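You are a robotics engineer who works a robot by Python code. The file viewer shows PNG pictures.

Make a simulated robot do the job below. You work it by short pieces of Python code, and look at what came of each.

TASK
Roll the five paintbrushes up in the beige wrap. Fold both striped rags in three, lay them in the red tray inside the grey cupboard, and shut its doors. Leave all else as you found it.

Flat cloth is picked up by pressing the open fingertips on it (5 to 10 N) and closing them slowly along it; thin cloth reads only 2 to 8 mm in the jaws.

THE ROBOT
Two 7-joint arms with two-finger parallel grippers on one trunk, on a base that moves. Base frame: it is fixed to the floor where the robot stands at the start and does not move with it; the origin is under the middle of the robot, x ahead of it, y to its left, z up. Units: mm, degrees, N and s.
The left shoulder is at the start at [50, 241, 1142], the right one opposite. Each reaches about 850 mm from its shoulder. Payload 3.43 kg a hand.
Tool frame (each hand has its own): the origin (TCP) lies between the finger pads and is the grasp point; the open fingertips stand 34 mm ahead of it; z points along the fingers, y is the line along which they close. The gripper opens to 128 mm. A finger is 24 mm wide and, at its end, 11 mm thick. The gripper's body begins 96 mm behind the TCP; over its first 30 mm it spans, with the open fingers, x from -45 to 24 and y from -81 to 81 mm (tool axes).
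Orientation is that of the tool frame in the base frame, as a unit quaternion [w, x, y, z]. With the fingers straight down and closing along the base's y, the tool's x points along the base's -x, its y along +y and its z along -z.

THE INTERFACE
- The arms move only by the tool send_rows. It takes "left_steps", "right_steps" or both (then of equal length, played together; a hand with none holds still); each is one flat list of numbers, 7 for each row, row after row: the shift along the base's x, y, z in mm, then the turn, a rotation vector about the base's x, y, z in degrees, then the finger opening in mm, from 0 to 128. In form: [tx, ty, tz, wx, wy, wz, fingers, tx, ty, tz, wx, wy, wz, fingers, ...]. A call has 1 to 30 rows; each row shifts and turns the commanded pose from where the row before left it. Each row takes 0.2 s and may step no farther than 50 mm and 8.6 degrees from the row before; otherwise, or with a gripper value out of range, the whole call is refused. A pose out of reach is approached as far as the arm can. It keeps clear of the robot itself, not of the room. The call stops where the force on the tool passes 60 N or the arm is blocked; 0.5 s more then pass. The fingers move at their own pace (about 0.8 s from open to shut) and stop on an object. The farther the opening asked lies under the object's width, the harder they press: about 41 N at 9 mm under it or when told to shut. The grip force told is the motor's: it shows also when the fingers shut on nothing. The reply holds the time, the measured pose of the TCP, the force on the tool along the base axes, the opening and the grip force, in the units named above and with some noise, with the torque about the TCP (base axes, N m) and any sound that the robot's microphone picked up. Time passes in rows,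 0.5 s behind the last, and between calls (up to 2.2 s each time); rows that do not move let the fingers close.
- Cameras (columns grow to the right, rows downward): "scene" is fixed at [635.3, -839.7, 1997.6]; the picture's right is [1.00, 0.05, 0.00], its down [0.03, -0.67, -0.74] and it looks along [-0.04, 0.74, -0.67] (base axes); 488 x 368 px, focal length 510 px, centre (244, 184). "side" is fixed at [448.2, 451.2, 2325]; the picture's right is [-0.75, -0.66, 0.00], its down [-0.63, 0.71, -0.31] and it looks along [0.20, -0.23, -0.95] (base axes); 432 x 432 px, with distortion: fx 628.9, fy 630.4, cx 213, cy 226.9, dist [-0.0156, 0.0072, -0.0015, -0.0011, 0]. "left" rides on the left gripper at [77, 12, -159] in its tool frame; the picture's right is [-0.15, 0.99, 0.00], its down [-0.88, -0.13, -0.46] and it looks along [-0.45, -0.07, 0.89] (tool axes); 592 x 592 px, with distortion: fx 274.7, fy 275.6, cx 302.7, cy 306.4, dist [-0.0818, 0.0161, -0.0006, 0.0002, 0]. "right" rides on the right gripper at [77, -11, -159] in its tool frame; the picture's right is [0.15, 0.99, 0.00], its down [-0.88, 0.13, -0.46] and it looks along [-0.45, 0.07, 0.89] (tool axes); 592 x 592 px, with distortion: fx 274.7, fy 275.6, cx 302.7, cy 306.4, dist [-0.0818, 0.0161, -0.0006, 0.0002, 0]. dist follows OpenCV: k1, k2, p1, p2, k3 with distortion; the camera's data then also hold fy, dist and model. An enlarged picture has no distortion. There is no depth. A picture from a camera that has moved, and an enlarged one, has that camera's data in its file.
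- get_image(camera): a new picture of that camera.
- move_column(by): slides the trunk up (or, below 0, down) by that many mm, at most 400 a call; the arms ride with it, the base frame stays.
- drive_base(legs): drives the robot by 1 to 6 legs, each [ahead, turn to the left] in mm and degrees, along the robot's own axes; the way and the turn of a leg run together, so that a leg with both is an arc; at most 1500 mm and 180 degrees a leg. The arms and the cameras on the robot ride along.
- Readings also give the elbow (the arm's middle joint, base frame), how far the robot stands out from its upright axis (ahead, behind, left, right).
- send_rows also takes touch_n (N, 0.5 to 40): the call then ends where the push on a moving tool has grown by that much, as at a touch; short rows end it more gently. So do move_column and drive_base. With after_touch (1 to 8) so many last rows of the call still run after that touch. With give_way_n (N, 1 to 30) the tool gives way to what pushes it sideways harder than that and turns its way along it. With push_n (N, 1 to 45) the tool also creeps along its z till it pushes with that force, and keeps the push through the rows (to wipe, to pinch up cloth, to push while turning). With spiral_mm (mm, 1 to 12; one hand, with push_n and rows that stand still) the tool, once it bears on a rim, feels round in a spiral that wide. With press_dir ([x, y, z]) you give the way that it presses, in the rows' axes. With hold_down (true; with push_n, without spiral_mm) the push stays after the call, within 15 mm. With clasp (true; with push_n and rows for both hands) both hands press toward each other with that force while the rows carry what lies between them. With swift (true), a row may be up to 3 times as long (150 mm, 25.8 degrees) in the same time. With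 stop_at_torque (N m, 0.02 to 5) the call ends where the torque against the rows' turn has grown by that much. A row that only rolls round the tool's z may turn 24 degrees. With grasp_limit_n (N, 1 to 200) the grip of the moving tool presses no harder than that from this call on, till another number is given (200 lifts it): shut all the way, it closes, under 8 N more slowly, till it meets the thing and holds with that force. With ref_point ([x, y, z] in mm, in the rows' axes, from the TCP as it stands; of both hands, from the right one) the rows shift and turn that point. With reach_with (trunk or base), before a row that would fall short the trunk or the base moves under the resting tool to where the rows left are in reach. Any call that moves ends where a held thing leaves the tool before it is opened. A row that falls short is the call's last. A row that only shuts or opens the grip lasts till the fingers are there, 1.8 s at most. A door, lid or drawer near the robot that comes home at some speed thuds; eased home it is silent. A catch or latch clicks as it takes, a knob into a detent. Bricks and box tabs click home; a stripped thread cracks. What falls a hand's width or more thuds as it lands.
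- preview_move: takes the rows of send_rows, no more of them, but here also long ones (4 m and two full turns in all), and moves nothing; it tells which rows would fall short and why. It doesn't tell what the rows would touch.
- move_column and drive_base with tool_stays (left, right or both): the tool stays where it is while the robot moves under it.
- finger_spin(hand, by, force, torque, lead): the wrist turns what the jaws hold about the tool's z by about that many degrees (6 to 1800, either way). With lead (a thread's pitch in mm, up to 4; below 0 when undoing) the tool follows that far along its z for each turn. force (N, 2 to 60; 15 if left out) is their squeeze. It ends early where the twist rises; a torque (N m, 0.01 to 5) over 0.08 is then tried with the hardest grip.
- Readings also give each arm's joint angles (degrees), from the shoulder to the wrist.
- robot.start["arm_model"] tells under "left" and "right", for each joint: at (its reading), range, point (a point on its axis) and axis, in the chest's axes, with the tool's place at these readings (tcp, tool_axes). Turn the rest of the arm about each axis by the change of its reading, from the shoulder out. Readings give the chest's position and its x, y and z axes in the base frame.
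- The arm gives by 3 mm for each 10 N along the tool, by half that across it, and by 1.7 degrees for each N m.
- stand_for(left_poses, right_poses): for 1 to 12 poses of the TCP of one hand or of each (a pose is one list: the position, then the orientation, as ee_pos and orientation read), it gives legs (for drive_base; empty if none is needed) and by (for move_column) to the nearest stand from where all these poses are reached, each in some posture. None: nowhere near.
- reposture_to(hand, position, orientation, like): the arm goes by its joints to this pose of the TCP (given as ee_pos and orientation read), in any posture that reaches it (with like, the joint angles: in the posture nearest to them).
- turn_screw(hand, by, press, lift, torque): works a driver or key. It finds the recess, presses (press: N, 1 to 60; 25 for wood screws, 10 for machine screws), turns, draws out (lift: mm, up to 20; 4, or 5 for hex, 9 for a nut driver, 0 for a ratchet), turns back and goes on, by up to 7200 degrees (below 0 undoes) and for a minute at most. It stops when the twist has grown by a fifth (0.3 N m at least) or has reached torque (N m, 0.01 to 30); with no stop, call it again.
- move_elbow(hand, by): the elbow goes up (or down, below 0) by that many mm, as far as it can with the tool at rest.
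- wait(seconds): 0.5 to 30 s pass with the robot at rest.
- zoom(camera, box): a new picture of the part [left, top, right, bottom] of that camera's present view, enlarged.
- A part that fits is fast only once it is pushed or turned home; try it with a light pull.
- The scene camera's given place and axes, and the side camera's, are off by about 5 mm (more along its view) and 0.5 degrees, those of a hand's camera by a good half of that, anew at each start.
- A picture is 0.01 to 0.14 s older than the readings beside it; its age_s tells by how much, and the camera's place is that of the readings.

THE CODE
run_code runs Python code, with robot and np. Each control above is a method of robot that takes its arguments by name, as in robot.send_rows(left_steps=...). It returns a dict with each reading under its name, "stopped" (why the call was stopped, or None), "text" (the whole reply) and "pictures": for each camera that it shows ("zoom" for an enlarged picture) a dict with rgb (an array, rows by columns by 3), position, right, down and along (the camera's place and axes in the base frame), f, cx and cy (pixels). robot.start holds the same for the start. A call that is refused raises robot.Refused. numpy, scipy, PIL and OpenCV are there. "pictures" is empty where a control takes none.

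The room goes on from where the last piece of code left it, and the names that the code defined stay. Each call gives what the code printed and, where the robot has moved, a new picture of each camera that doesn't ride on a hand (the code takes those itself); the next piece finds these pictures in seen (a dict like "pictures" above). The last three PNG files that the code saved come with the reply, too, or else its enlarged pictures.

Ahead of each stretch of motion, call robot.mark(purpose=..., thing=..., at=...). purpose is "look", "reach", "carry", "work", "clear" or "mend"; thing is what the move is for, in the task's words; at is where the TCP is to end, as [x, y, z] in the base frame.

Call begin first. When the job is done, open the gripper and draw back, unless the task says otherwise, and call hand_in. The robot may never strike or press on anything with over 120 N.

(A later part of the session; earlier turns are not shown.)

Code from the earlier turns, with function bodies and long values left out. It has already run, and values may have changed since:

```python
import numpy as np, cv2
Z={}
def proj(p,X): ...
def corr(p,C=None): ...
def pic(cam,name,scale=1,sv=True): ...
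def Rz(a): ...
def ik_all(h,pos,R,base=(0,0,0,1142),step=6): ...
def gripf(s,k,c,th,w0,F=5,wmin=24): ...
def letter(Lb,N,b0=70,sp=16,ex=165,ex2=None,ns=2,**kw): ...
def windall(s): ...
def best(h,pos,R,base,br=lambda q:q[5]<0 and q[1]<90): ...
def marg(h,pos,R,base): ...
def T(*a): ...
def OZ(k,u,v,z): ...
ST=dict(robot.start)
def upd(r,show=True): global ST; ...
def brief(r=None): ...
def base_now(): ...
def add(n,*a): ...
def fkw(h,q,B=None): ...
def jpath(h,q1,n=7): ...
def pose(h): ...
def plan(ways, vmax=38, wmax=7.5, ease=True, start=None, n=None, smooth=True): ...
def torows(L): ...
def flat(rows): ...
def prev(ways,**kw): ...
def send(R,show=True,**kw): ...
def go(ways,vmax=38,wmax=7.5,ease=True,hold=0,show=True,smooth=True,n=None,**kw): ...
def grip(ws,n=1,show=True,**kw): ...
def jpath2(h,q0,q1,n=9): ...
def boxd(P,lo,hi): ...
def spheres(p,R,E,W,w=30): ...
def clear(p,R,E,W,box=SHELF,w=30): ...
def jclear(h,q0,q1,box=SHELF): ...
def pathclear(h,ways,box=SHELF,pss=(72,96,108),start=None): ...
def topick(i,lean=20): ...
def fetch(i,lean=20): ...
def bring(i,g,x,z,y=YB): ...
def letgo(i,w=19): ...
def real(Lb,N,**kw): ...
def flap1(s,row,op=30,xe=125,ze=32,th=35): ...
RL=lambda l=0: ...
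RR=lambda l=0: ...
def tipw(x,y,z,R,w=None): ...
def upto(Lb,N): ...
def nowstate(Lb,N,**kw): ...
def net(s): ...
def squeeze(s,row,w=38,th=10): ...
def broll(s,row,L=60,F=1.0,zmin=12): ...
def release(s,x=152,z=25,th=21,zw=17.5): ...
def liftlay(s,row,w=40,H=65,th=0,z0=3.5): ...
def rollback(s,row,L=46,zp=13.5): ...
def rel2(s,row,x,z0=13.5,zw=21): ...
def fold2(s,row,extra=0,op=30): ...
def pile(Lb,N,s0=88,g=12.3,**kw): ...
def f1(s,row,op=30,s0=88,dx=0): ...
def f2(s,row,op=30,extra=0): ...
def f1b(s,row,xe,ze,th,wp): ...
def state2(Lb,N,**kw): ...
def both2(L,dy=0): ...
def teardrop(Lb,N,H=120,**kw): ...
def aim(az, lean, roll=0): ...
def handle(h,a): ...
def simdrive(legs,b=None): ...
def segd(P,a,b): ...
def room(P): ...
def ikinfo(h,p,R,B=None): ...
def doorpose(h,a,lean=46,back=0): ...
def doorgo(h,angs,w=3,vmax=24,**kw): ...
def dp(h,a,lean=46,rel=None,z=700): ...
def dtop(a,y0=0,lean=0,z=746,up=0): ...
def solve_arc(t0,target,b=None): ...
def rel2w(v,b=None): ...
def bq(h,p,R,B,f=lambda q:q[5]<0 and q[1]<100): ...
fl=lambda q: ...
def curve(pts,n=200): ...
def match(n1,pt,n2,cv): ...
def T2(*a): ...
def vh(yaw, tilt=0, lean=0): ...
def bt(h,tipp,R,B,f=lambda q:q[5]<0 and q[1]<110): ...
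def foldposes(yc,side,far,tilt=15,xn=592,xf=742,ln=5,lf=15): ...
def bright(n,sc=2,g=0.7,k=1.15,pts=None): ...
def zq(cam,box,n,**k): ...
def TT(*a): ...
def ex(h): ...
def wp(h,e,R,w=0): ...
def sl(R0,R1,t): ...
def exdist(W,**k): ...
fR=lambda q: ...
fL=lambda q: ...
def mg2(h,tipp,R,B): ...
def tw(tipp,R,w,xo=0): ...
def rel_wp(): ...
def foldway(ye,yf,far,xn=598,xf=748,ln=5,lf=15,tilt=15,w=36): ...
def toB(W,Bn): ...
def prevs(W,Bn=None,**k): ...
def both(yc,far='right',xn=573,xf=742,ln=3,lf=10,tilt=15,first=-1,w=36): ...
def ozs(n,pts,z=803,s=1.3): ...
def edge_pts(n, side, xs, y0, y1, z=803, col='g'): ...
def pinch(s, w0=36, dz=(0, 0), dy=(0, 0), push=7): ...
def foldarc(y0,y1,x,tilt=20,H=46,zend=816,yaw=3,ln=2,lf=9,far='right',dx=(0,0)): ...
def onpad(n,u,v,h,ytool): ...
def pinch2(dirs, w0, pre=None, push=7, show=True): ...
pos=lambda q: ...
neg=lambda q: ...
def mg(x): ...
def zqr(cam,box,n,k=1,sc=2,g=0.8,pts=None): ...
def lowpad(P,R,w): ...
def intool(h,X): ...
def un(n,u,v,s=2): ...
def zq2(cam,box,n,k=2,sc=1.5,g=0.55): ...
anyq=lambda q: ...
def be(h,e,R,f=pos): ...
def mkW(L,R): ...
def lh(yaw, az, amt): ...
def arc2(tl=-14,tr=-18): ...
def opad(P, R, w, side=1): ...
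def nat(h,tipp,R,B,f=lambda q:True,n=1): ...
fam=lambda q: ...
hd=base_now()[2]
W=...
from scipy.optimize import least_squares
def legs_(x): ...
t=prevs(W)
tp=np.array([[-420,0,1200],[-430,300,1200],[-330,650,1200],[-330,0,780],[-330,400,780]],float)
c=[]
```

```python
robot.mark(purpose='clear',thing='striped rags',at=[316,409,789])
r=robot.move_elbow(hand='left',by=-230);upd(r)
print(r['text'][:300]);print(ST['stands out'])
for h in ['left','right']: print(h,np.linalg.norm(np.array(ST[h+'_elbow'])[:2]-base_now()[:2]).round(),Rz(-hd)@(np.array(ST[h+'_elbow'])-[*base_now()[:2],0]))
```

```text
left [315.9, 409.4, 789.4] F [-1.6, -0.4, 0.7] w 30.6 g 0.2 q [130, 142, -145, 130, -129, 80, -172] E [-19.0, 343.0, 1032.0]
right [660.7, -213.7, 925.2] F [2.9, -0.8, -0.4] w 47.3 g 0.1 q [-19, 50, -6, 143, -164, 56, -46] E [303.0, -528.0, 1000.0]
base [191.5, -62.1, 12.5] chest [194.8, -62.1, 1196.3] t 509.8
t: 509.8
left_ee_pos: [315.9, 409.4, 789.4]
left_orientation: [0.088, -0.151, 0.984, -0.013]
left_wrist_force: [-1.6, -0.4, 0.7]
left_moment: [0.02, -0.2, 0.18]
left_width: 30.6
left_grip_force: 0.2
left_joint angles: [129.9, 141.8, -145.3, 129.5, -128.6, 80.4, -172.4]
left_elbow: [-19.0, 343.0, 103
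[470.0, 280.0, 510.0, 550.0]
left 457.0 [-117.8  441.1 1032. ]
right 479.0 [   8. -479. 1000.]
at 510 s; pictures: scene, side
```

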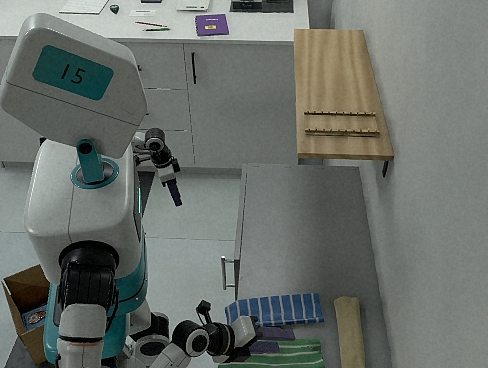

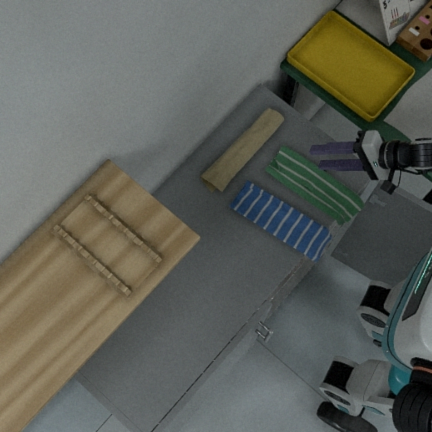

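```python
s=least_squares(lambda x:simdrive(legs_([x[0],x[1],0]))[-1,:2]-[162,350],[85,400]);L=np.round(legs_([*s.x,0]),1).tolist();print(L,room(simdrive(L)))
robot.mark(purpose='reach',thing='green striped rag',at=[466,-198,800])
r=robot.drive_base(legs=L);upd(r);print(r['stopped'],ST['stands out'],room(np.array([base_now()[:3]])))
pic('right','r0')
```

```text
[[0.0, 81.6], [413.2, 0.0], [0.0, -104.1]] {'box': 309, 'cupboard': 363, 'leg': 422, 'left': 351, 'right': 318}
left [459.8, 741.3, 789.0] F [-1.9, 0.7, 0.4] w 30.6 g 0.1 q [129, 141, -145, 130, -129, 80, -172] E [127.0, 814.0, 1035.0]
right [530.9, 33.2, 925.1] F [2.3, -2.5, -0.6] w 47.3 g 0.1 q [-18, 50, -6, 143, -164, 57, -45] E [79.0, -113.0, 998.0]
base [163.7, 354.3, -10.7] chest [162.8, 355.6, 1196.3] t 520.1
None [470.0, 280.0, 510.0, 550.0] {'box': 315, 'cupboard': 391, 'leg': 818, 'left': 369, 'right': 732}
at 520 s; pictures: scene, side, r0.png
```

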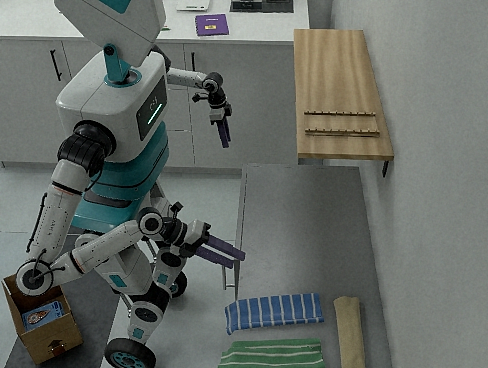

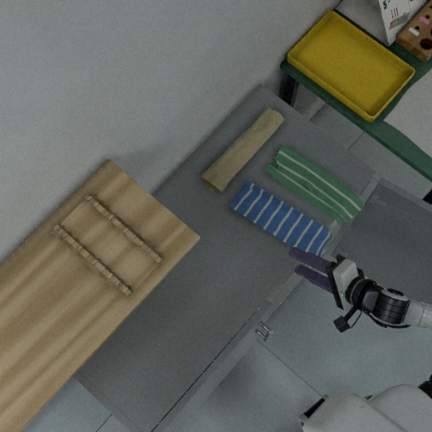

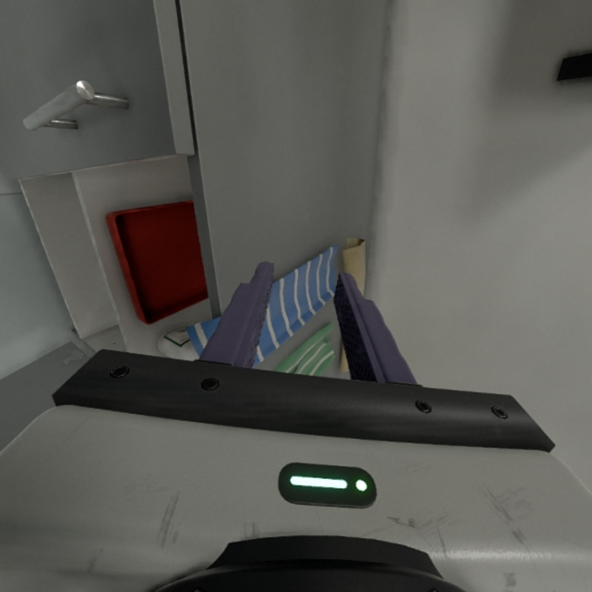

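```python
zq('scene',[50,195,280,368],'c6',sc=2,g=0.7)
zq('side',[290,140,380,270],'s4',sc=2)
print(r['text'])
```

```text
t: 520.1
left_ee_pos: [459.8, 741.3, 789.0]
left_orientation: [0.083, 0.05, 0.995, -0.029]
left_wrist_force: [-1.9, 0.7, 0.4]
left_moment: [-0.31, -0.28, 0.04]
left_width: 30.6
left_grip_force: 0.1
left_joint angles: [129.4, 141.2, -145.4, 129.5, -128.6, 79.9, -171.9]
left_elbow: [127.0, 814.0, 1035.0]
right_ee_pos: [530.9, 33.2, 925.1]
right_orientation: [0.294, 0.67, 0.58, 0.358]
right_wrist_force: [2.3, -2.5, -0.6]
right_moment: [0.22, 0.22, 0.38]
right_width: 47.3
right_grip_force: 0.1
right_joint angles: [-18.5, 49.5, -6.1, 142.8, -164.2, 57.0, -45.3]
right_elbow: [79.0, -113.0, 998.0]
trunk travel left (down, up): [-368.0, 33.0]
robot x, y, heading: [163.7, 354.3, -10.7]
stands out: [470.0, 280.0, 510.0, 550.0]
chest position: [162.8, 355.6, 1196.3]
chest axes: [[0.9826, -0.1857, 0.0], [0.1857, 0.9826, 0.0], [0.0, 0.0, 1.0]]
stops so far: 1
at 520 s; pictures: c6b.png, s4b.png
```

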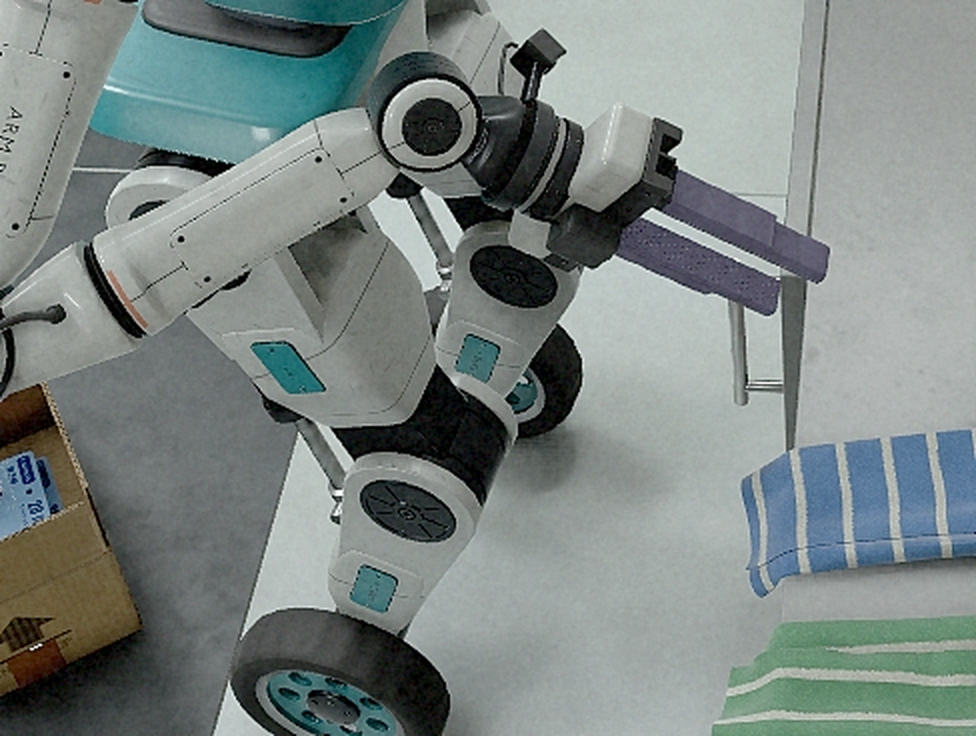

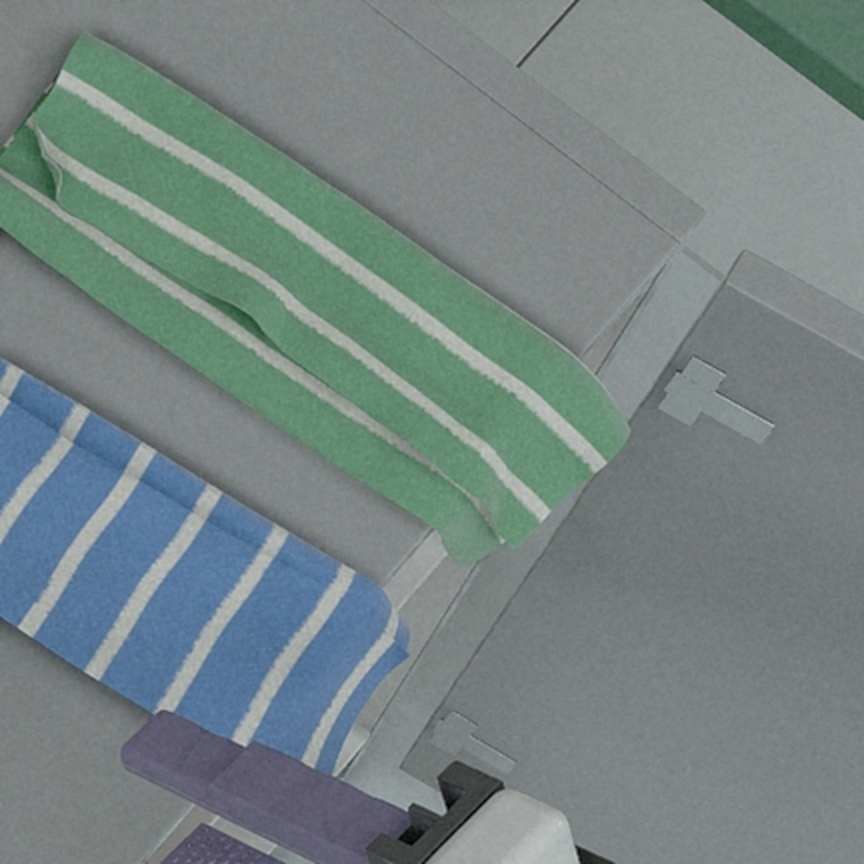

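```python
def relray(n,u,v,axis,val):
    B=base_now(); Q=Rz(-B[2]); a=Q@(OZ(n,u/2,v/2,0.)-[B[0],B[1],0]); b_=Q@(OZ(n,u/2,v/2,800.)-[B[0],B[1],0])
    t=(val-a[axis])/(b_[axis]-a[axis]); return np.round(a+t*(b_-a))
for n,(u,v) in dict(hub=(335,708),knee=(408,511),kneeL=(513,275),hip=(150,215),hubL=(520,398),kneefront=(515,420)).items():
    print(n,[relray('c6',u,v,1,y).tolist() for y in ((-280,-240,-200,-160) if 'L' not in n else (80,120,160,200))])
zq('scene',[60,180,200,300],'c7',sc=2,g=0.7)
```

```text
hub [[29.0, -280.0, 242.0], [-4.0, -240.0, 155.0], [-36.0, -200.0, 68.0], [-68.0, -160.0, -19.0]]
knee [[148.0, -280.0, 591.0], [122.0, -240.0, 522.0], [95.0, -200.0, 452.0], [69.0, -160.0, 382.0]]
kneeL [[81.0, 80.0, 419.0], [60.0, 120.0, 365.0], [40.0, 160.0, 311.0], [19.0, 200.0, 257.0]]
hip [[7.0, -280.0, 892.0], [-26.0, -240.0, 838.0], [-60.0, -200.0, 783.0], [-93.0, -160.0, 728.0]]
hubL [[67.0, 80.0, 222.0], [46.0, 120.0, 162.0], [24.0, 160.0, 101.0], [3.0, 200.0, 40.0]]
kneefront [[250.0, -280.0, 741.0], [229.0, -240.0, 679.0], [207.0, -200.0, 617.0], [186.0, -160.0, 555.0]]
at 520 s; pictures: c7b.png
```

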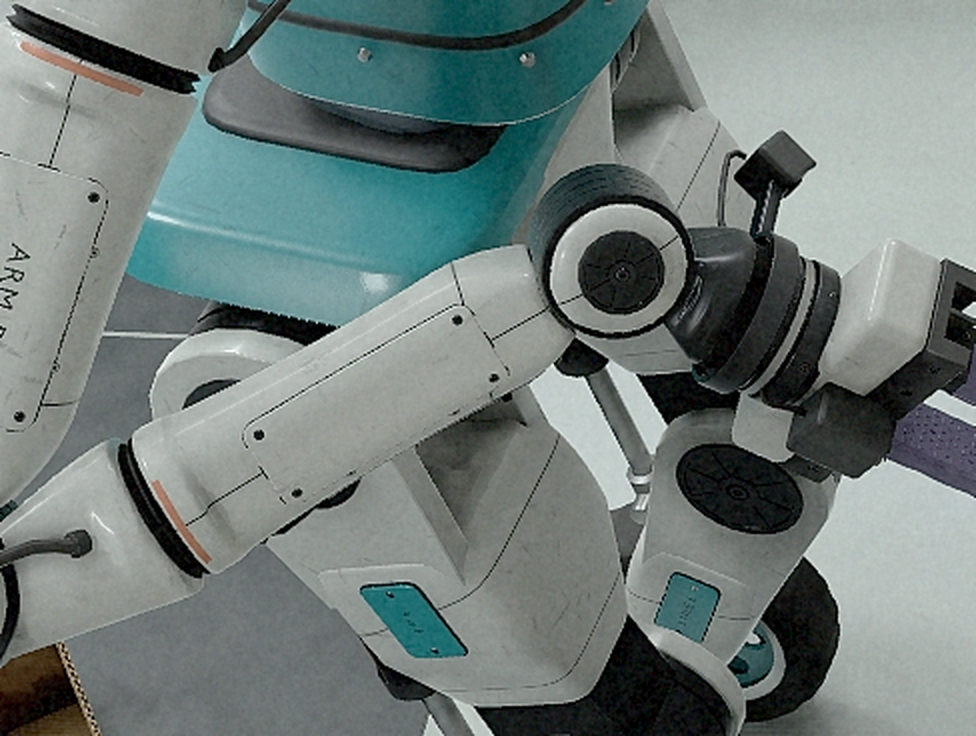

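```python
RC=aim(5,90,-90)
for name,mid in [('a',tw((520,-80,965),aim(3,72,-95),48)),('b',tw((520,-80,930),aim(10,80,-95),48)),('c',tw((530,-90,990),aim(-10,70,-95),48))]:
    W={'right':[mid,tw((482,-200,1036),RC,48)]}
    print(name,prevs(W)[:400])
```

```text
a preview 9 rows: every row is in reach
b preview 9 rows: every row is in reach
c preview 9 rows: right hand would fall short: row 2, 3, 4 (row 2: joint 4, 5 at its end (1 is at the shoulder); short by 30.0 mm and 4.0 degrees)
at 520 s; pictures: scene, side
```

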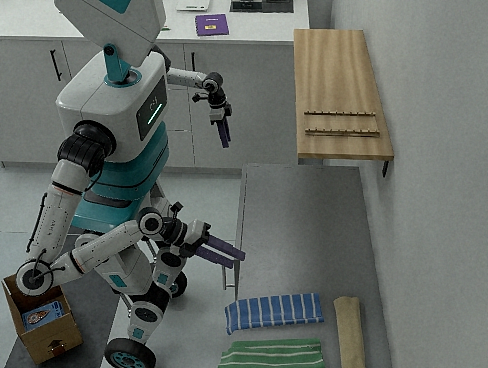

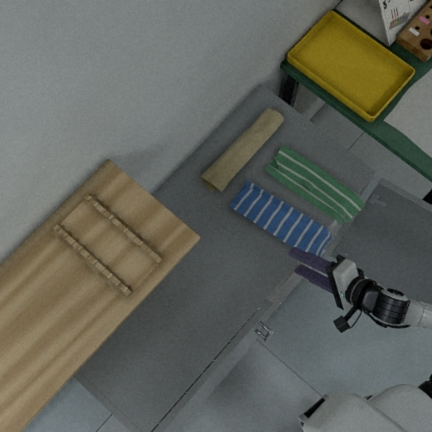

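```python
W={'right':[tw((520,-80,940),aim(10,80,-95),48),tw((482,-200,1036),RC,48)]}
r=go(W,vmax=40,wmax=8)
if not r['stopped']:
    r=robot.move_column(by=-170);upd(r);print(r['stopped'],ST['stands out'])
    zq('scene',[50,195,280,368],'c6',sc=2,g=0.7)
```

```text
left [459.7, 741.6, 789.0] F [-2.4, 0.9, 1.1] w 30.6 g 0.1 q [129, 141, -145, 130, -129, 80, -172] E [126.0, 814.0, 1035.0]
right [448.2, -203.0, 1036.1] F [1.3, -3.0, -1.4] w 47.3 g 0.1 q [-22, 20, 59, 112, -72, 61, -152] E [50.0, 4.0, 929.0]
base [163.7, 354.3, -10.7] chest [162.8, 355.7, 1196.6] t 523.9
left [459.4, 741.0, 619.8] F [-0.9, 0.4, 1.7] w 30.6 g 0.0 q [129, 141, -145, 130, -128, 80, -172] E [126.0, 814.0, 865.0]
right [448.5, -202.8, 867.1] F [2.1, -2.9, 0.3] w 47.3 g 0.1 q [-21, 20, 59, 112, -73, 61, -152] E [52.0, 5.0, 758.0]
base [163.7, 354.3, -10.7] chest [162.8, 355.6, 1026.3] t 526.5
None [420.0, 280.0, 510.0, 610.0]
at 527 s; pictures: scene, side, c6b.png
```

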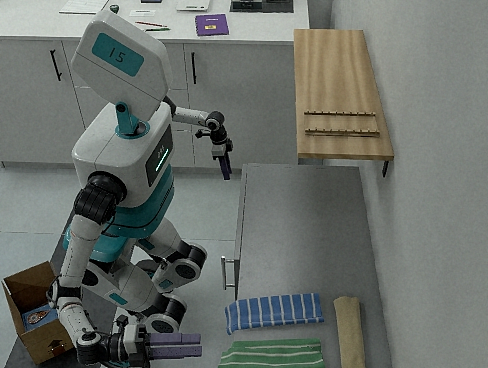

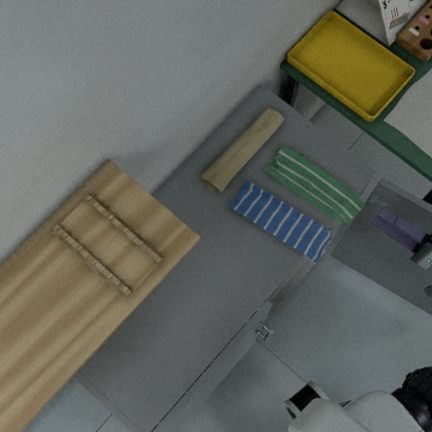

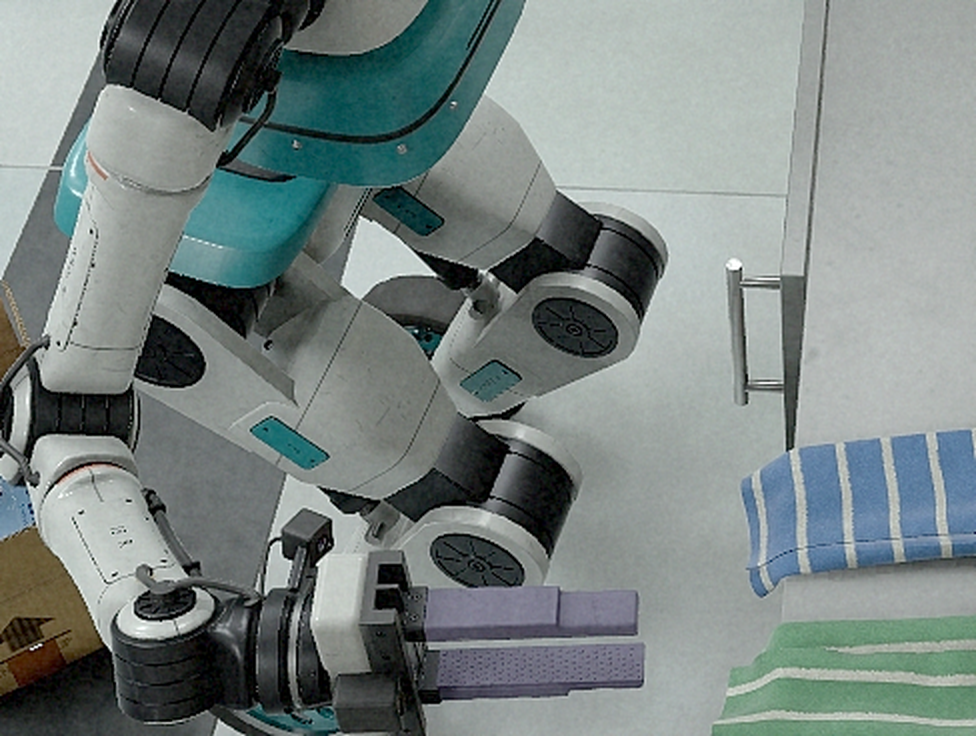

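```python
print('kneeR',relray('c6',477,563,1,-170),'kneeL',relray('c6',574,327,1,85),'frontL',relray('c6',667,250,1,170))
def seqG(y0=-200,yT=-98,az=5):
    return [tw((551,y0,798),aim(az,90,-90),0),tw((540,y0,900),aim(az,90,-90),0),tw((505,min(y0,-150),1040),aim(az,85,-90),0),tw((500,-140,880),aim(az,92,-90),0),tw((510,yT-12,716),aim(az,102,-90),0),
            tw((880,yT,716),aim(az,102,-90),0),tw((870,yT,665),aim(az,92,-90),0),tw((780,yT,575),aim(az,74,-90),0),tw((660,yT,464),aim(az,48,-90),0)]
B=base_now()
for cz in (1000,960,930):
    Bn=(*B[:3],cz)
    for nm,S in [('green',seqG()),('blue',seqG(-67,7,8))]:
        print(cz,nm,prevs({'right':S},Bn)[:330])
```

```text
kneeR [ 131. -170.  340.] kneeL [133.  85. 350.] frontL [201. 170. 384.]
1000 green preview 42 rows: right hand would fall short: row 10, 11, 12, 13, 14, 15, 16, 17, 18 (row 10: the arm would meet the robot's body; short by 46.0 mm and 3.0 degrees)
1000 blue preview 47 rows: right hand would fall short: row 11, 12, 13, 14, 15, 16, 17, 18, 19, 20 (row 11: the arm would meet the robot's body; short by 11.0 mm and 0.0 degrees)
960 green preview 42 rows: right hand would fall short: row 10, 11, 12, 13, 14, 15, 16, 17, 18 (row 10: the arm would meet the robot's body; short by 21.0 mm and 1.0 degrees)
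960 blue preview 46 rows: right hand would fall short: row 12, 13, 14, 15, 16, 17, 18, 19 (row 12: the arm would meet the robot's body; short by 59.0 mm and 3.0 degrees)
930 green preview 42 rows: right hand would fall short: row 11, 12, 13, 14, 15, 16, 17 (row 11: the arm would meet the robot's body; short by 15.0 mm and 1.0 degrees)
930 blue preview 46 rows: right hand would fall short: row 12, 13, 14, 15, 16, 17, 18, 19 (row 12: the arm would meet the robot's body; short by 39.0 mm and 2.0 degrees)
at 527 s; pictures: scene, side
```

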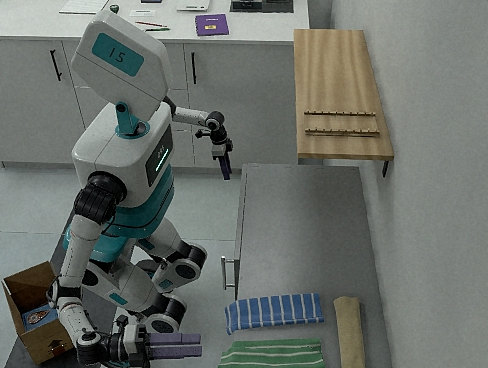

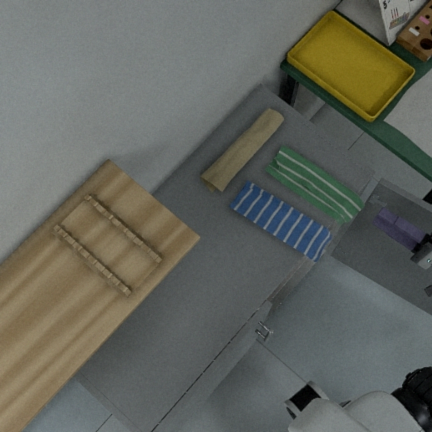

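```python
Bn=(*B[:3],960)
for nm,tp,R in [('pre',(482,-200,800),RC),('clamp',(551,-200,798),RC),('top',(505,-200,1040),aim(5,85,-90)),('entry',(510,-110,716),aim(5,102,-90))]:
    print(nm)
    for x in ik_all('right',np.array(tp,float)-34*R[:,2],R,Bn,step=15):
        if x['q'][4]<10 and x['q'][1]<135: print('   ',x['ps'],np.round(x['q']).astype(int).tolist(),np.round(x['E']).astype(int).tolist())
```

```text
pre
    -180 [151, 56, 124, 113, -87, -90, -83] [206, -169, 1096]
    -180 [-29, 124, -56, 113, -87, -90, -83] [206, -169, 1096]
    -165 [135, 48, 128, 113, -79, -102, -82] [267, -157, 1088]
    -165 [-45, 132, -52, 113, -79, -102, -82] [267, -157, 1088]
    -150 [121, 41, 129, 113, -70, -114, -78] [324, -139, 1066]
    -30 [27, 4, 86, 113, -109, 113, -152] [300, 41, 687]
    -15 [15, 6, 78, 113, -100, 100, -149] [240, 44, 665]
    0 [3, 9, 71, 113, -91, 88, -148] [177, 39, 657]
    15 [-9, 13, 65, 113, -83, 75, -148] [116, 27, 665]
    30 [-20, 19, 60, 113, -74, 63, -151] [59, 9, 687]
    45 [-31, 26, 55, 113, -63, 51, -157] [11, -15, 722]
    60 [-43, 33, 52, 113, -48, 40, -167] [-24, -41, 767]
    90 [112, 132, -128, 113, 2, 30, 152] [-49, -98, 876]
    105 [96, 124, -124, 113, -150, -34, -51] [-37, -123, 933]
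    120 [75, 118, -115, 113, -129, -42, -67] [-10, -145, 986]
    135 [48, 114, -99, 113, -115, -53, -76] [31, -162, 1031]
    150 [18, 115, -80, 113, -104, -65, -81] [83, -171, 1066]
    165 [-8, 118, -65, 113, -95, -77, -83] [143, -174, 1088]
clamp
    -180 [138, 50, 140, 109, -76, -88, -81] [260, -158, 1091]
    -180 [-42, 130, -40, 109, -76, -88, -81] [260, -158, 1091]
    -165 [127, 41, 139, 109, -68, -100, -77] [317, -135, 1083]
    -150 [117, 32, 136, 109, -57, -111, -71] [367, -107, 1062]
    -45 [40, -1, 85, 109, -125, 113, -161] [363, 56, 724]
    -30 [28, 1, 76, 109, -114, 102, -155] [311, 55, 690]
    -15 [17, 5, 67, 109, -106, 90, -151] [254, 46, 668]
    0 [6, 10, 60, 109, -97, 78, -148] [195, 29, 661]
    15 [-4, 17, 53, 109, -89, 66, -148] [138, 6, 668]
    30 [-14, 25, 48, 109, -80, 53, -149] [87, -22, 690]
    45 [-24, 33, 44, 109, -68, 41, -154] [46, -52, 724]
    60 [-34, 42, 41, 109, -51, 31, -164] [17, -84, 768]
    105 [100, 112, -128, 109, -134, -29, -63] [19, -163, 931]
    120 [66, 106, -104, 109, -115, -39, -76] [50, -178, 983]
    135 [22, 107, -71, 109, -102, -51, -81] [92, -185, 1028]
    150 [-10, 113, -50, 109, -93, -63, -83] [143, -184, 1062]
    165 [151, 59, 138, 109, -84, -76, -83] [201, -175, 1083]
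    165 [-29, 121, -42, 109, -84, -76, -83] [201, -175, 1083]
top
    -165 [162, 10, 108, 117, -82, -95, -41] [253, 16, 1244]
    -150 [149, 7, 101, 117, -73, -107, -39] [313, 21, 1221]
    -15 [39, 38, 56, 117, -106, 106, -106] [282, -121, 784]
    0 [24, 45, 57, 117, -98, 93, -103] [219, -137, 776]
    15 [8, 52, 61, 117, -90, 80, -102] [155, -148, 784]
    30 [-11, 57, 69, 117, -82, 67, -103] [95, -153, 808]
    30 [169, 123, -111, 117, -82, 67, -103] [95, -153, 808]
    45 [-35, 60, 81, 117, -73, 55, -106] [42, -152, 846]
    45 [145, 120, -99, 117, -73, 55, -106] [42, -152, 846]
    60 [-60, 61, 95, 117, -61, 43, -113] [0, -145, 895]
    60 [120, 119, -85, 117, -61, 43, -113] [0, -145, 895]
    75 [95, 122, -72, 117, -43, 33, -126] [-27, -133, 953]
    90 [75, 127, -63, 117, -16, 26, -149] [-40, -116, 1014]
    105 [57, 133, -58, 117, -161, -26, 1] [-35, -96, 1076]
entry
    45 [-32, 14, 33, 108, -41, 44, 162] [12, 51, 697]
    60 [-38, 24, 26, 108, -20, 38, 146] [-11, 5, 728]
    75 [-43, 35, 19, 108, 5, 36, 125] [-20, -44, 765]
    90 [-48, 47, 13, 108, -152, -40, -74] [-13, -90, 804]
    105 [-51, 58, 7, 108, -133, -47, -88] [9, -131, 843]
    120 [-52, 70, -1, 108, -118, -57, -97] [44, -165, 880]
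    135 [-44, 82, -19, 108, -107, -68, -102] [91, -189, 911]
at 527 s; pictures: none, as the robot has not moved
```

```python
def seqR(y0=-200,yT=7,az=3,azT=3):
    r_=90
    return [tw((551,y0,798),aim(az,90,r_),0),tw((540,y0,900),aim(az,90,r_),0),tw((505,min(y0,-150),1040),aim(az,85,r_),0),tw((500,-140,880),aim(az,92,r_),0),tw((520,-70,716),aim(azT,102,r_),0),
            tw((880,yT,716),aim(azT,102,r_),0),tw((870,yT,665),aim(azT,92,r_),0),tw((780,yT,575),aim(azT,74,r_),0),tw((660,yT,464),aim(azT,48,r_),0)]
for cz in (1000,960,930):
    Bn=(*B[:3],cz); z0=867-(B[3]-cz)
    roll=[tw((485,-200,z0),aim(4,90,-180),48),tw((490,-200,798),aim(3,90,-270),48)]
    for nm,S in [('green L',seqR()),('green R',seqR(-200,-92,3,0)),('blue R',seqR(-67,-92,3,0)),('blue L',seqR(-67,7,5,3))]:
        print(cz,nm,prevs({'right':roll+S},Bn)[:300])
pic('right','r0')
```

```text
1000 green L preview 68 rows: every row is in reach
1000 green R preview 69 rows: every row is in reach
1000 blue R preview 72 rows: right hand would fall short: row 17 (row 17: the arm would meet the robot's body; short by 50.0 mm and 4.0 degrees)
1000 blue L preview 72 rows: every row is in reach
960 green L preview 68 rows: every row is in reach
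960 green R preview 69 rows: every row is in reach
960 blue R preview 72 rows: right hand would fall short: row 12, 17, 18, 19, 20, 21, 22 (row 12: joint 1, 4 at its end (1 is at the shoulder); short by 16.0 mm and 0.0 degrees)
960 blue L preview 72 rows: right hand would fall short: row 17 (row 17: the arm would meet the robot's body; short by 9.0 mm and 1.0 degrees)
930 green L preview 68 rows: every row is in reach
930 green R preview 69 rows: every row is in reach
930 blue R preview 72 rows: right hand would fall short: row 12, 17, 18, 19, 20, 21 (row 12: joint 1, 4 at its end (1 is at the shoulder); short by 38.0 mm and 0.0 degrees)
930 blue L preview 72 rows: every row is in reach
at 527 s; pictures: scene, side, r0.png
```

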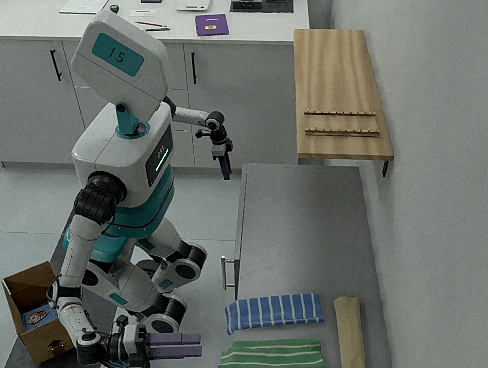

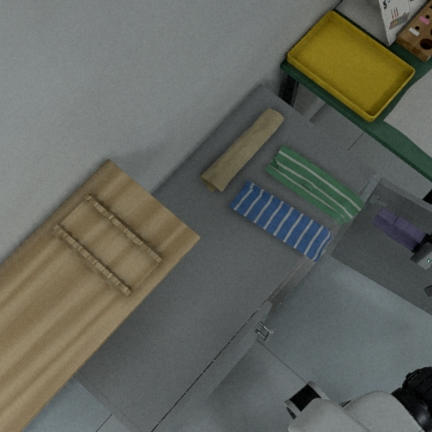

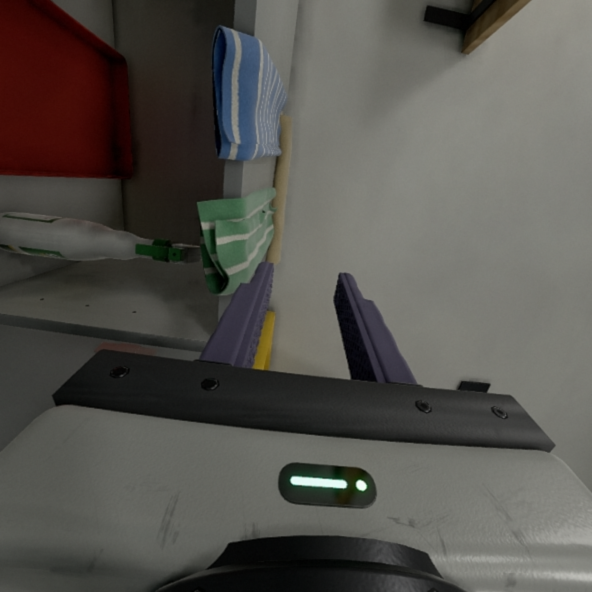

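```python
zqr('right',[175,170,315,310],'g1',sc=2,g=0.6)
zqr('right',[0,130,230,360],'g2',sc=1.5,g=0.55)
zq('scene',[205,285,285,368],'c7',sc=2,g=0.7)
```

```text
at 527 s; pictures: g1b.png, g2b.png, c7b.png
```

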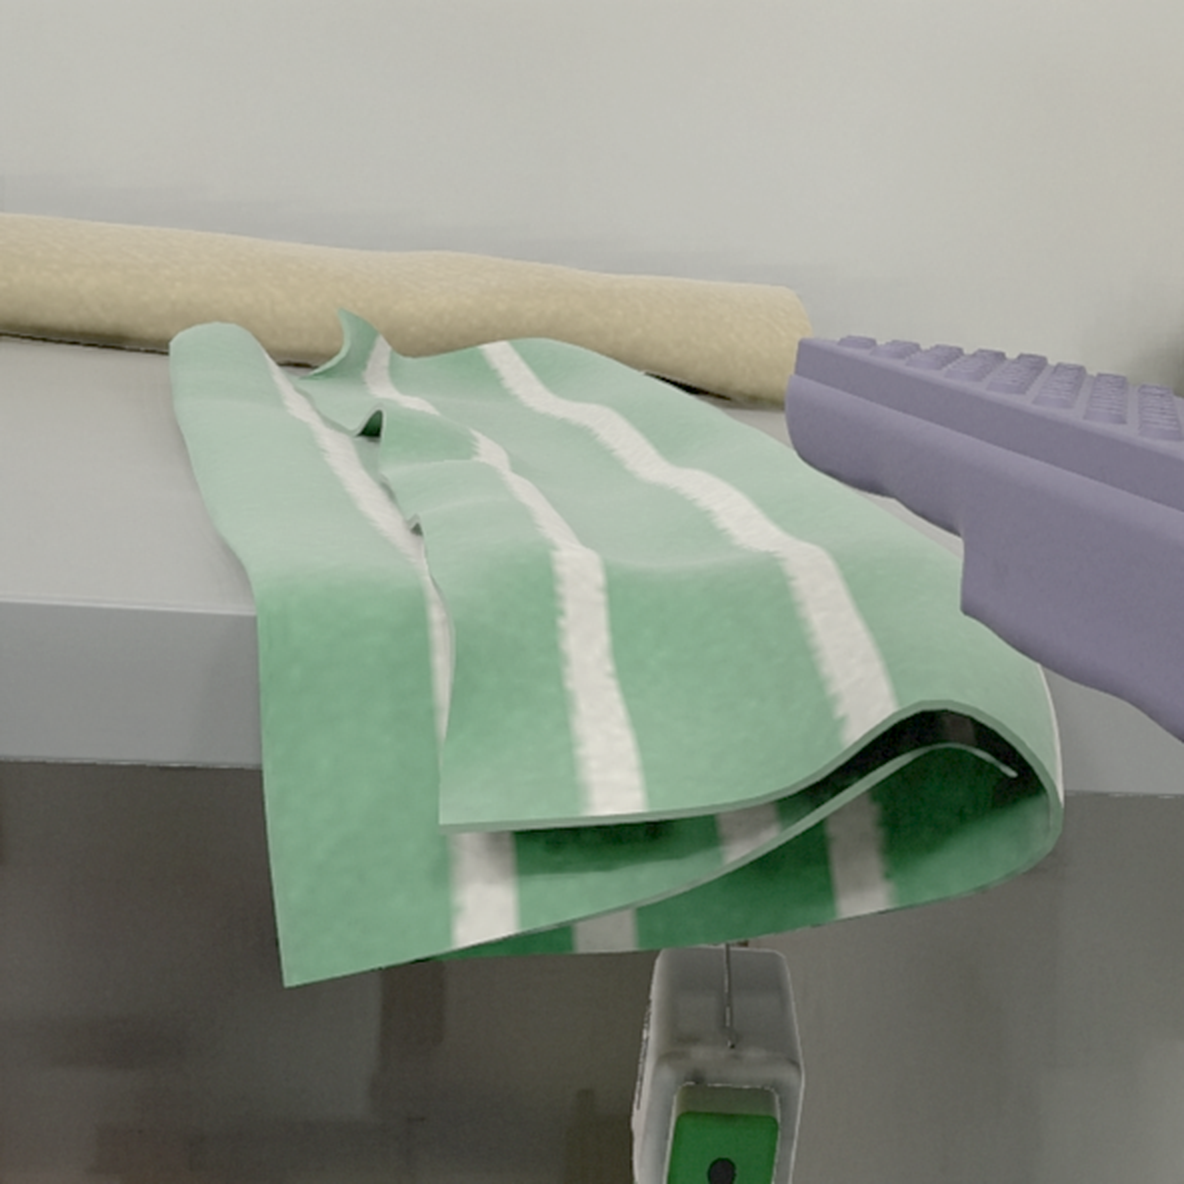

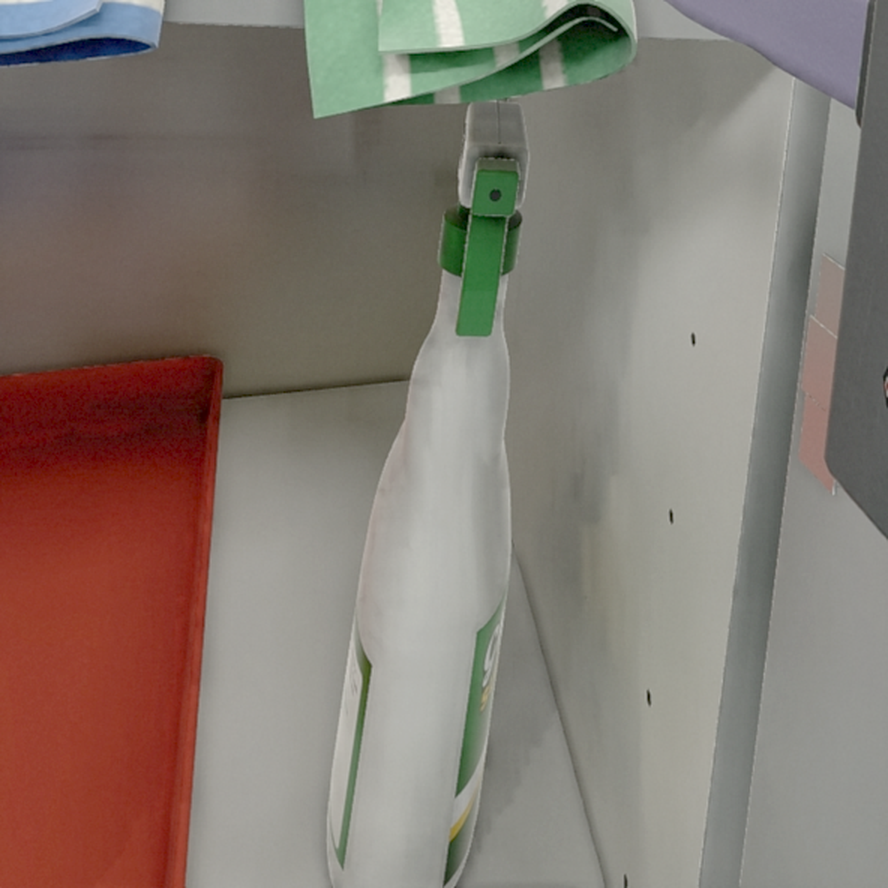

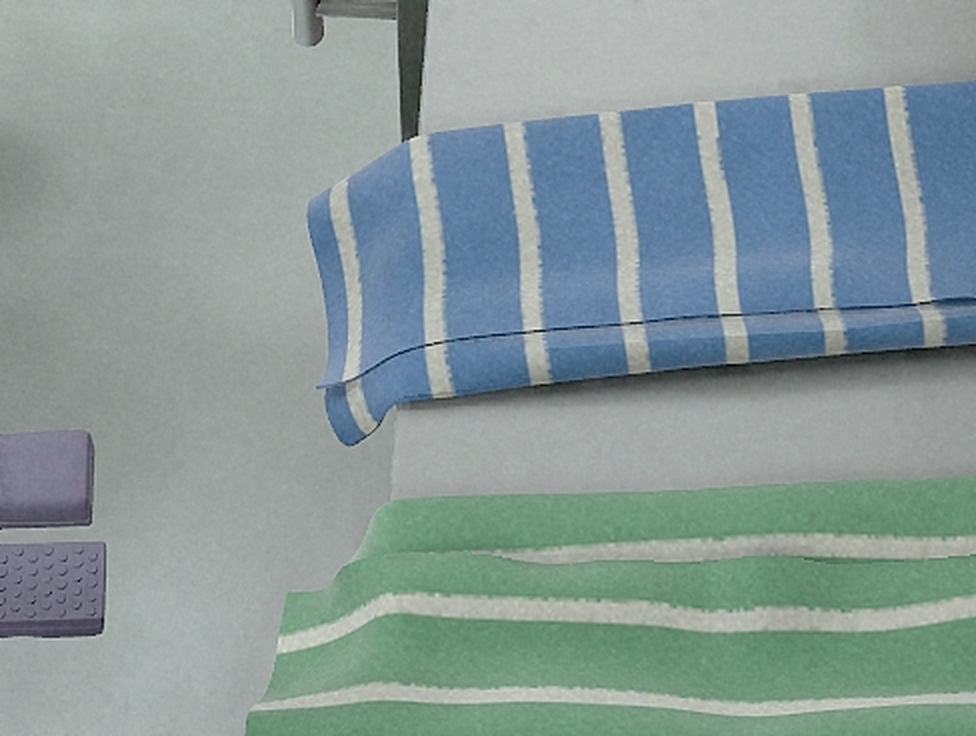

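```python
def atx(n,u,v,s,x):
    _,uu,vv,_=un(n,u,v,s); p=corr(Z[n]); a=np.array(p['position']); d=(uu/s-p['cx'])/p['f']*np.array(p['right'])+(vv/s-p['cy'])/p['f']*np.array(p['down'])+np.array(p['along'])
    return np.round(a+d*(x-a[0])/d[0],1)
for uv in [(460,150),(440,240),(405,420),(360,600),(330,800),(527,150),(510,560),(478,820)]:
    print(uv,atx('g2',*uv,1.5,665))
print('top corner',TT(un('g1',441,825),('c7',286,593,2)),'stripe end',TT(un('g1',615,813),('c7',279,645,2)),'stripe2 end',TT(un('g1',870,725),('c7',258,706,2)))
for nm,uv in [('c1 end',(286,986)),('bottom mid',(600,952)),('bottom r',(860,915)),('c2 end',(1058,840)),('flap1 mid',(600,915))]:
    print(nm,[atx('g1',*uv,2,x).tolist() for x in (525,535,545)])
print('edge',atx('g1',100,603,2,555),atx('g1',100,763,2,555))
```

```text
(460, 150) [ 665.  -220.2  709.6]
(440, 240) [ 665.  -217.3  674.3]
(405, 420) [ 665.  -213.6  605.5]
(360, 600) [ 665.  -206.2  539.3]
(330, 800) [ 665.  -205.7  466.7]
(527, 150) [ 665.  -247.7  709.2]
(510, 560) [ 665.  -264.   544.4]
(478, 820) [ 665.  -265.3  444.1]
top corner (array([ 528.8, -169.4,  786. ]), [1.4, 1.4]) stripe end (array([ 528.5, -186.9,  787.9]), [1.4, 1.4]) stripe2 end (array([ 525.3, -212.3,  799.2]), [1.1, 1.1])
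c1 end [[525.0, -155.2, 771.7], [535.0, -155.8, 768.2], [545.0, -156.4, 764.6]]
bottom mid [[525.0, -185.6, 775.2], [535.0, -187.4, 771.8], [545.0, -189.3, 768.4]]
bottom r [[525.0, -213.0, 779.3], [535.0, -216.0, 776.1], [545.0, -219.0, 772.9]]
c2 end [[525.0, -234.8, 787.9], [535.0, -238.7, 785.0], [545.0, -242.6, 782.2]]
flap1 mid [[525.0, -185.0, 779.0], [535.0, -186.8, 775.8], [545.0, -188.7, 772.5]]
edge [ 555.  -132.   802.2] [ 555.  -134.5  785. ]
at 527 s; pictures: none, as the robot has not moved
```

```python
r=robot.move_column(by=-52);upd(r,False)
RK=aim(4,115,90); dK=RK[:,2]
CG=np.array([548,-197,796.])
W={'right':[tw((490,-200,800),aim(4,102,-180),48),tw(CG-45*dK,RK,48)]}
t=prevs(W,wmax=8.4);print(t)
if 'every row' in t:
    r=go(W,wmax=8.4)
    zqr('right',[215,170,395,350],'g1',k=-1,sc=2,g=0.6);zq('scene',[195,300,265,368],'c7',sc=2,g=0.7)
```

```text
preview 23 rows: every row is in reach
left [459.7, 741.5, 566.9] F [-2.8, 0.5, 0.2] w 30.6 g 0.0 q [130, 141, -145, 130, -129, 80, -172] E [126.0, 814.0, 812.0]
right [477.1, -202.3, 762.4] F [1.2, -4.2, 0.3] w 47.3 g 0.0 q [-23, 25, 34, 89, -20, 55, -29] E [51.0, -13.0, 714.0]
base [163.7, 354.3, -10.7] chest [162.8, 355.7, 974.6] t 533.0
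at 533 s; pictures: scene, side, g1b.png, c7b.png
```

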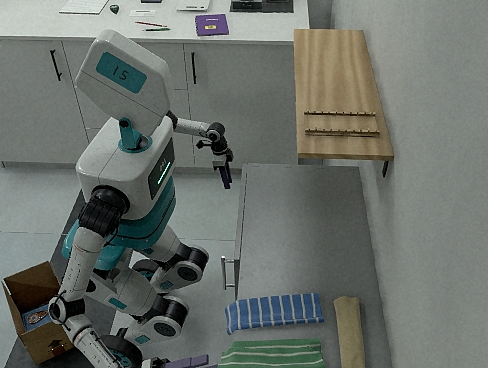

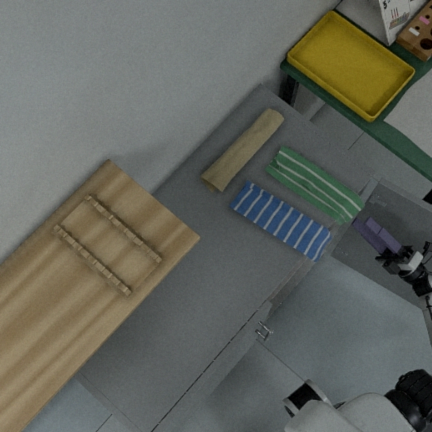

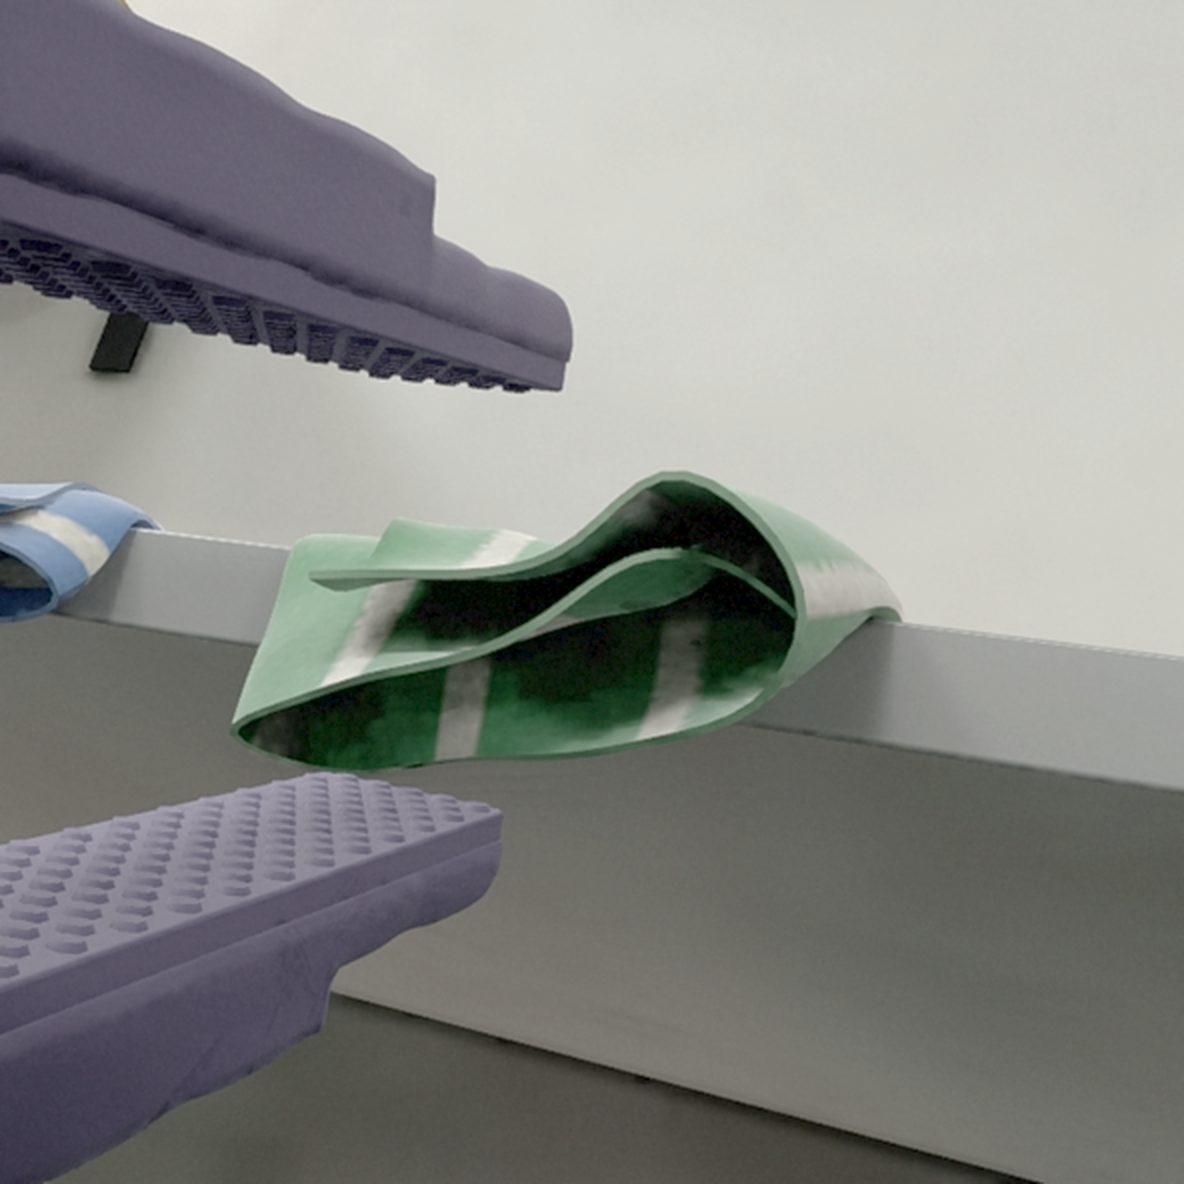

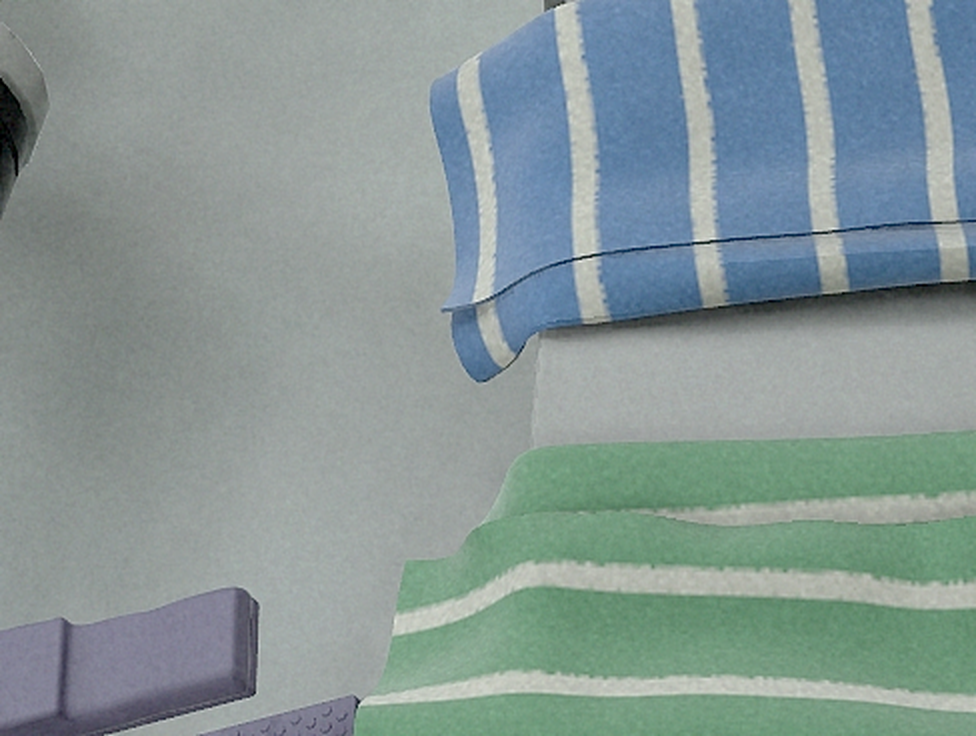

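```python
def um(n,u,v,s=2): return (n,v,592*s-u,s)
for nm,a,b_ in [('bottom s1',um('g1',457,760),un('g2',447,103,1.5)),('bottom s2',um('g1',662,737),un('g2',555,88,1.5)),('c1 end',um('g1',232,730),un('g2',314,117,1.5)),('top corner',um('g1',308,578),un('g2',379,51,1.5)),('flap1 edge',um('g1',793,612),un('g2',617,31,1.5))]:
    X,e=TT(a,b_);print(nm,X,e,intool('right',X))
print('table edge',intool('right',[555,-197,801.3]),intool('right',[555,-197,783]), pose('right')[1].round(2))
```

```text
bottom s1 [ 546.3 -190.6  768.8] [0.8, 0.8] [-6.5 23.9 66. ]
bottom s2 [ 541.1 -219.1  774.9] [0.9, 0.9] [21.5 15.3 61.9]
c1 end [ 543.3 -156.7  766.2] [1.0, 1.0] [-40.6  25.9  64.5]
top corner [ 531.  -168.6  786.5] [0.3, 0.3] [-29.5   2.   61.2]
flap1 edge [ 536.2 -233.2  792.3] [0.5, 0.5] [35.3 -2.9 63.9]
table edge [ 0.6 -2.1 87.2] [ 0.5 14.5 79.4] [[ 0.1  0.4  0.9]
 [-1.   0.   0.1]
 [ 0.  -0.9  0.4]]
at 533 s; pictures: none, as the robot has not moved
```

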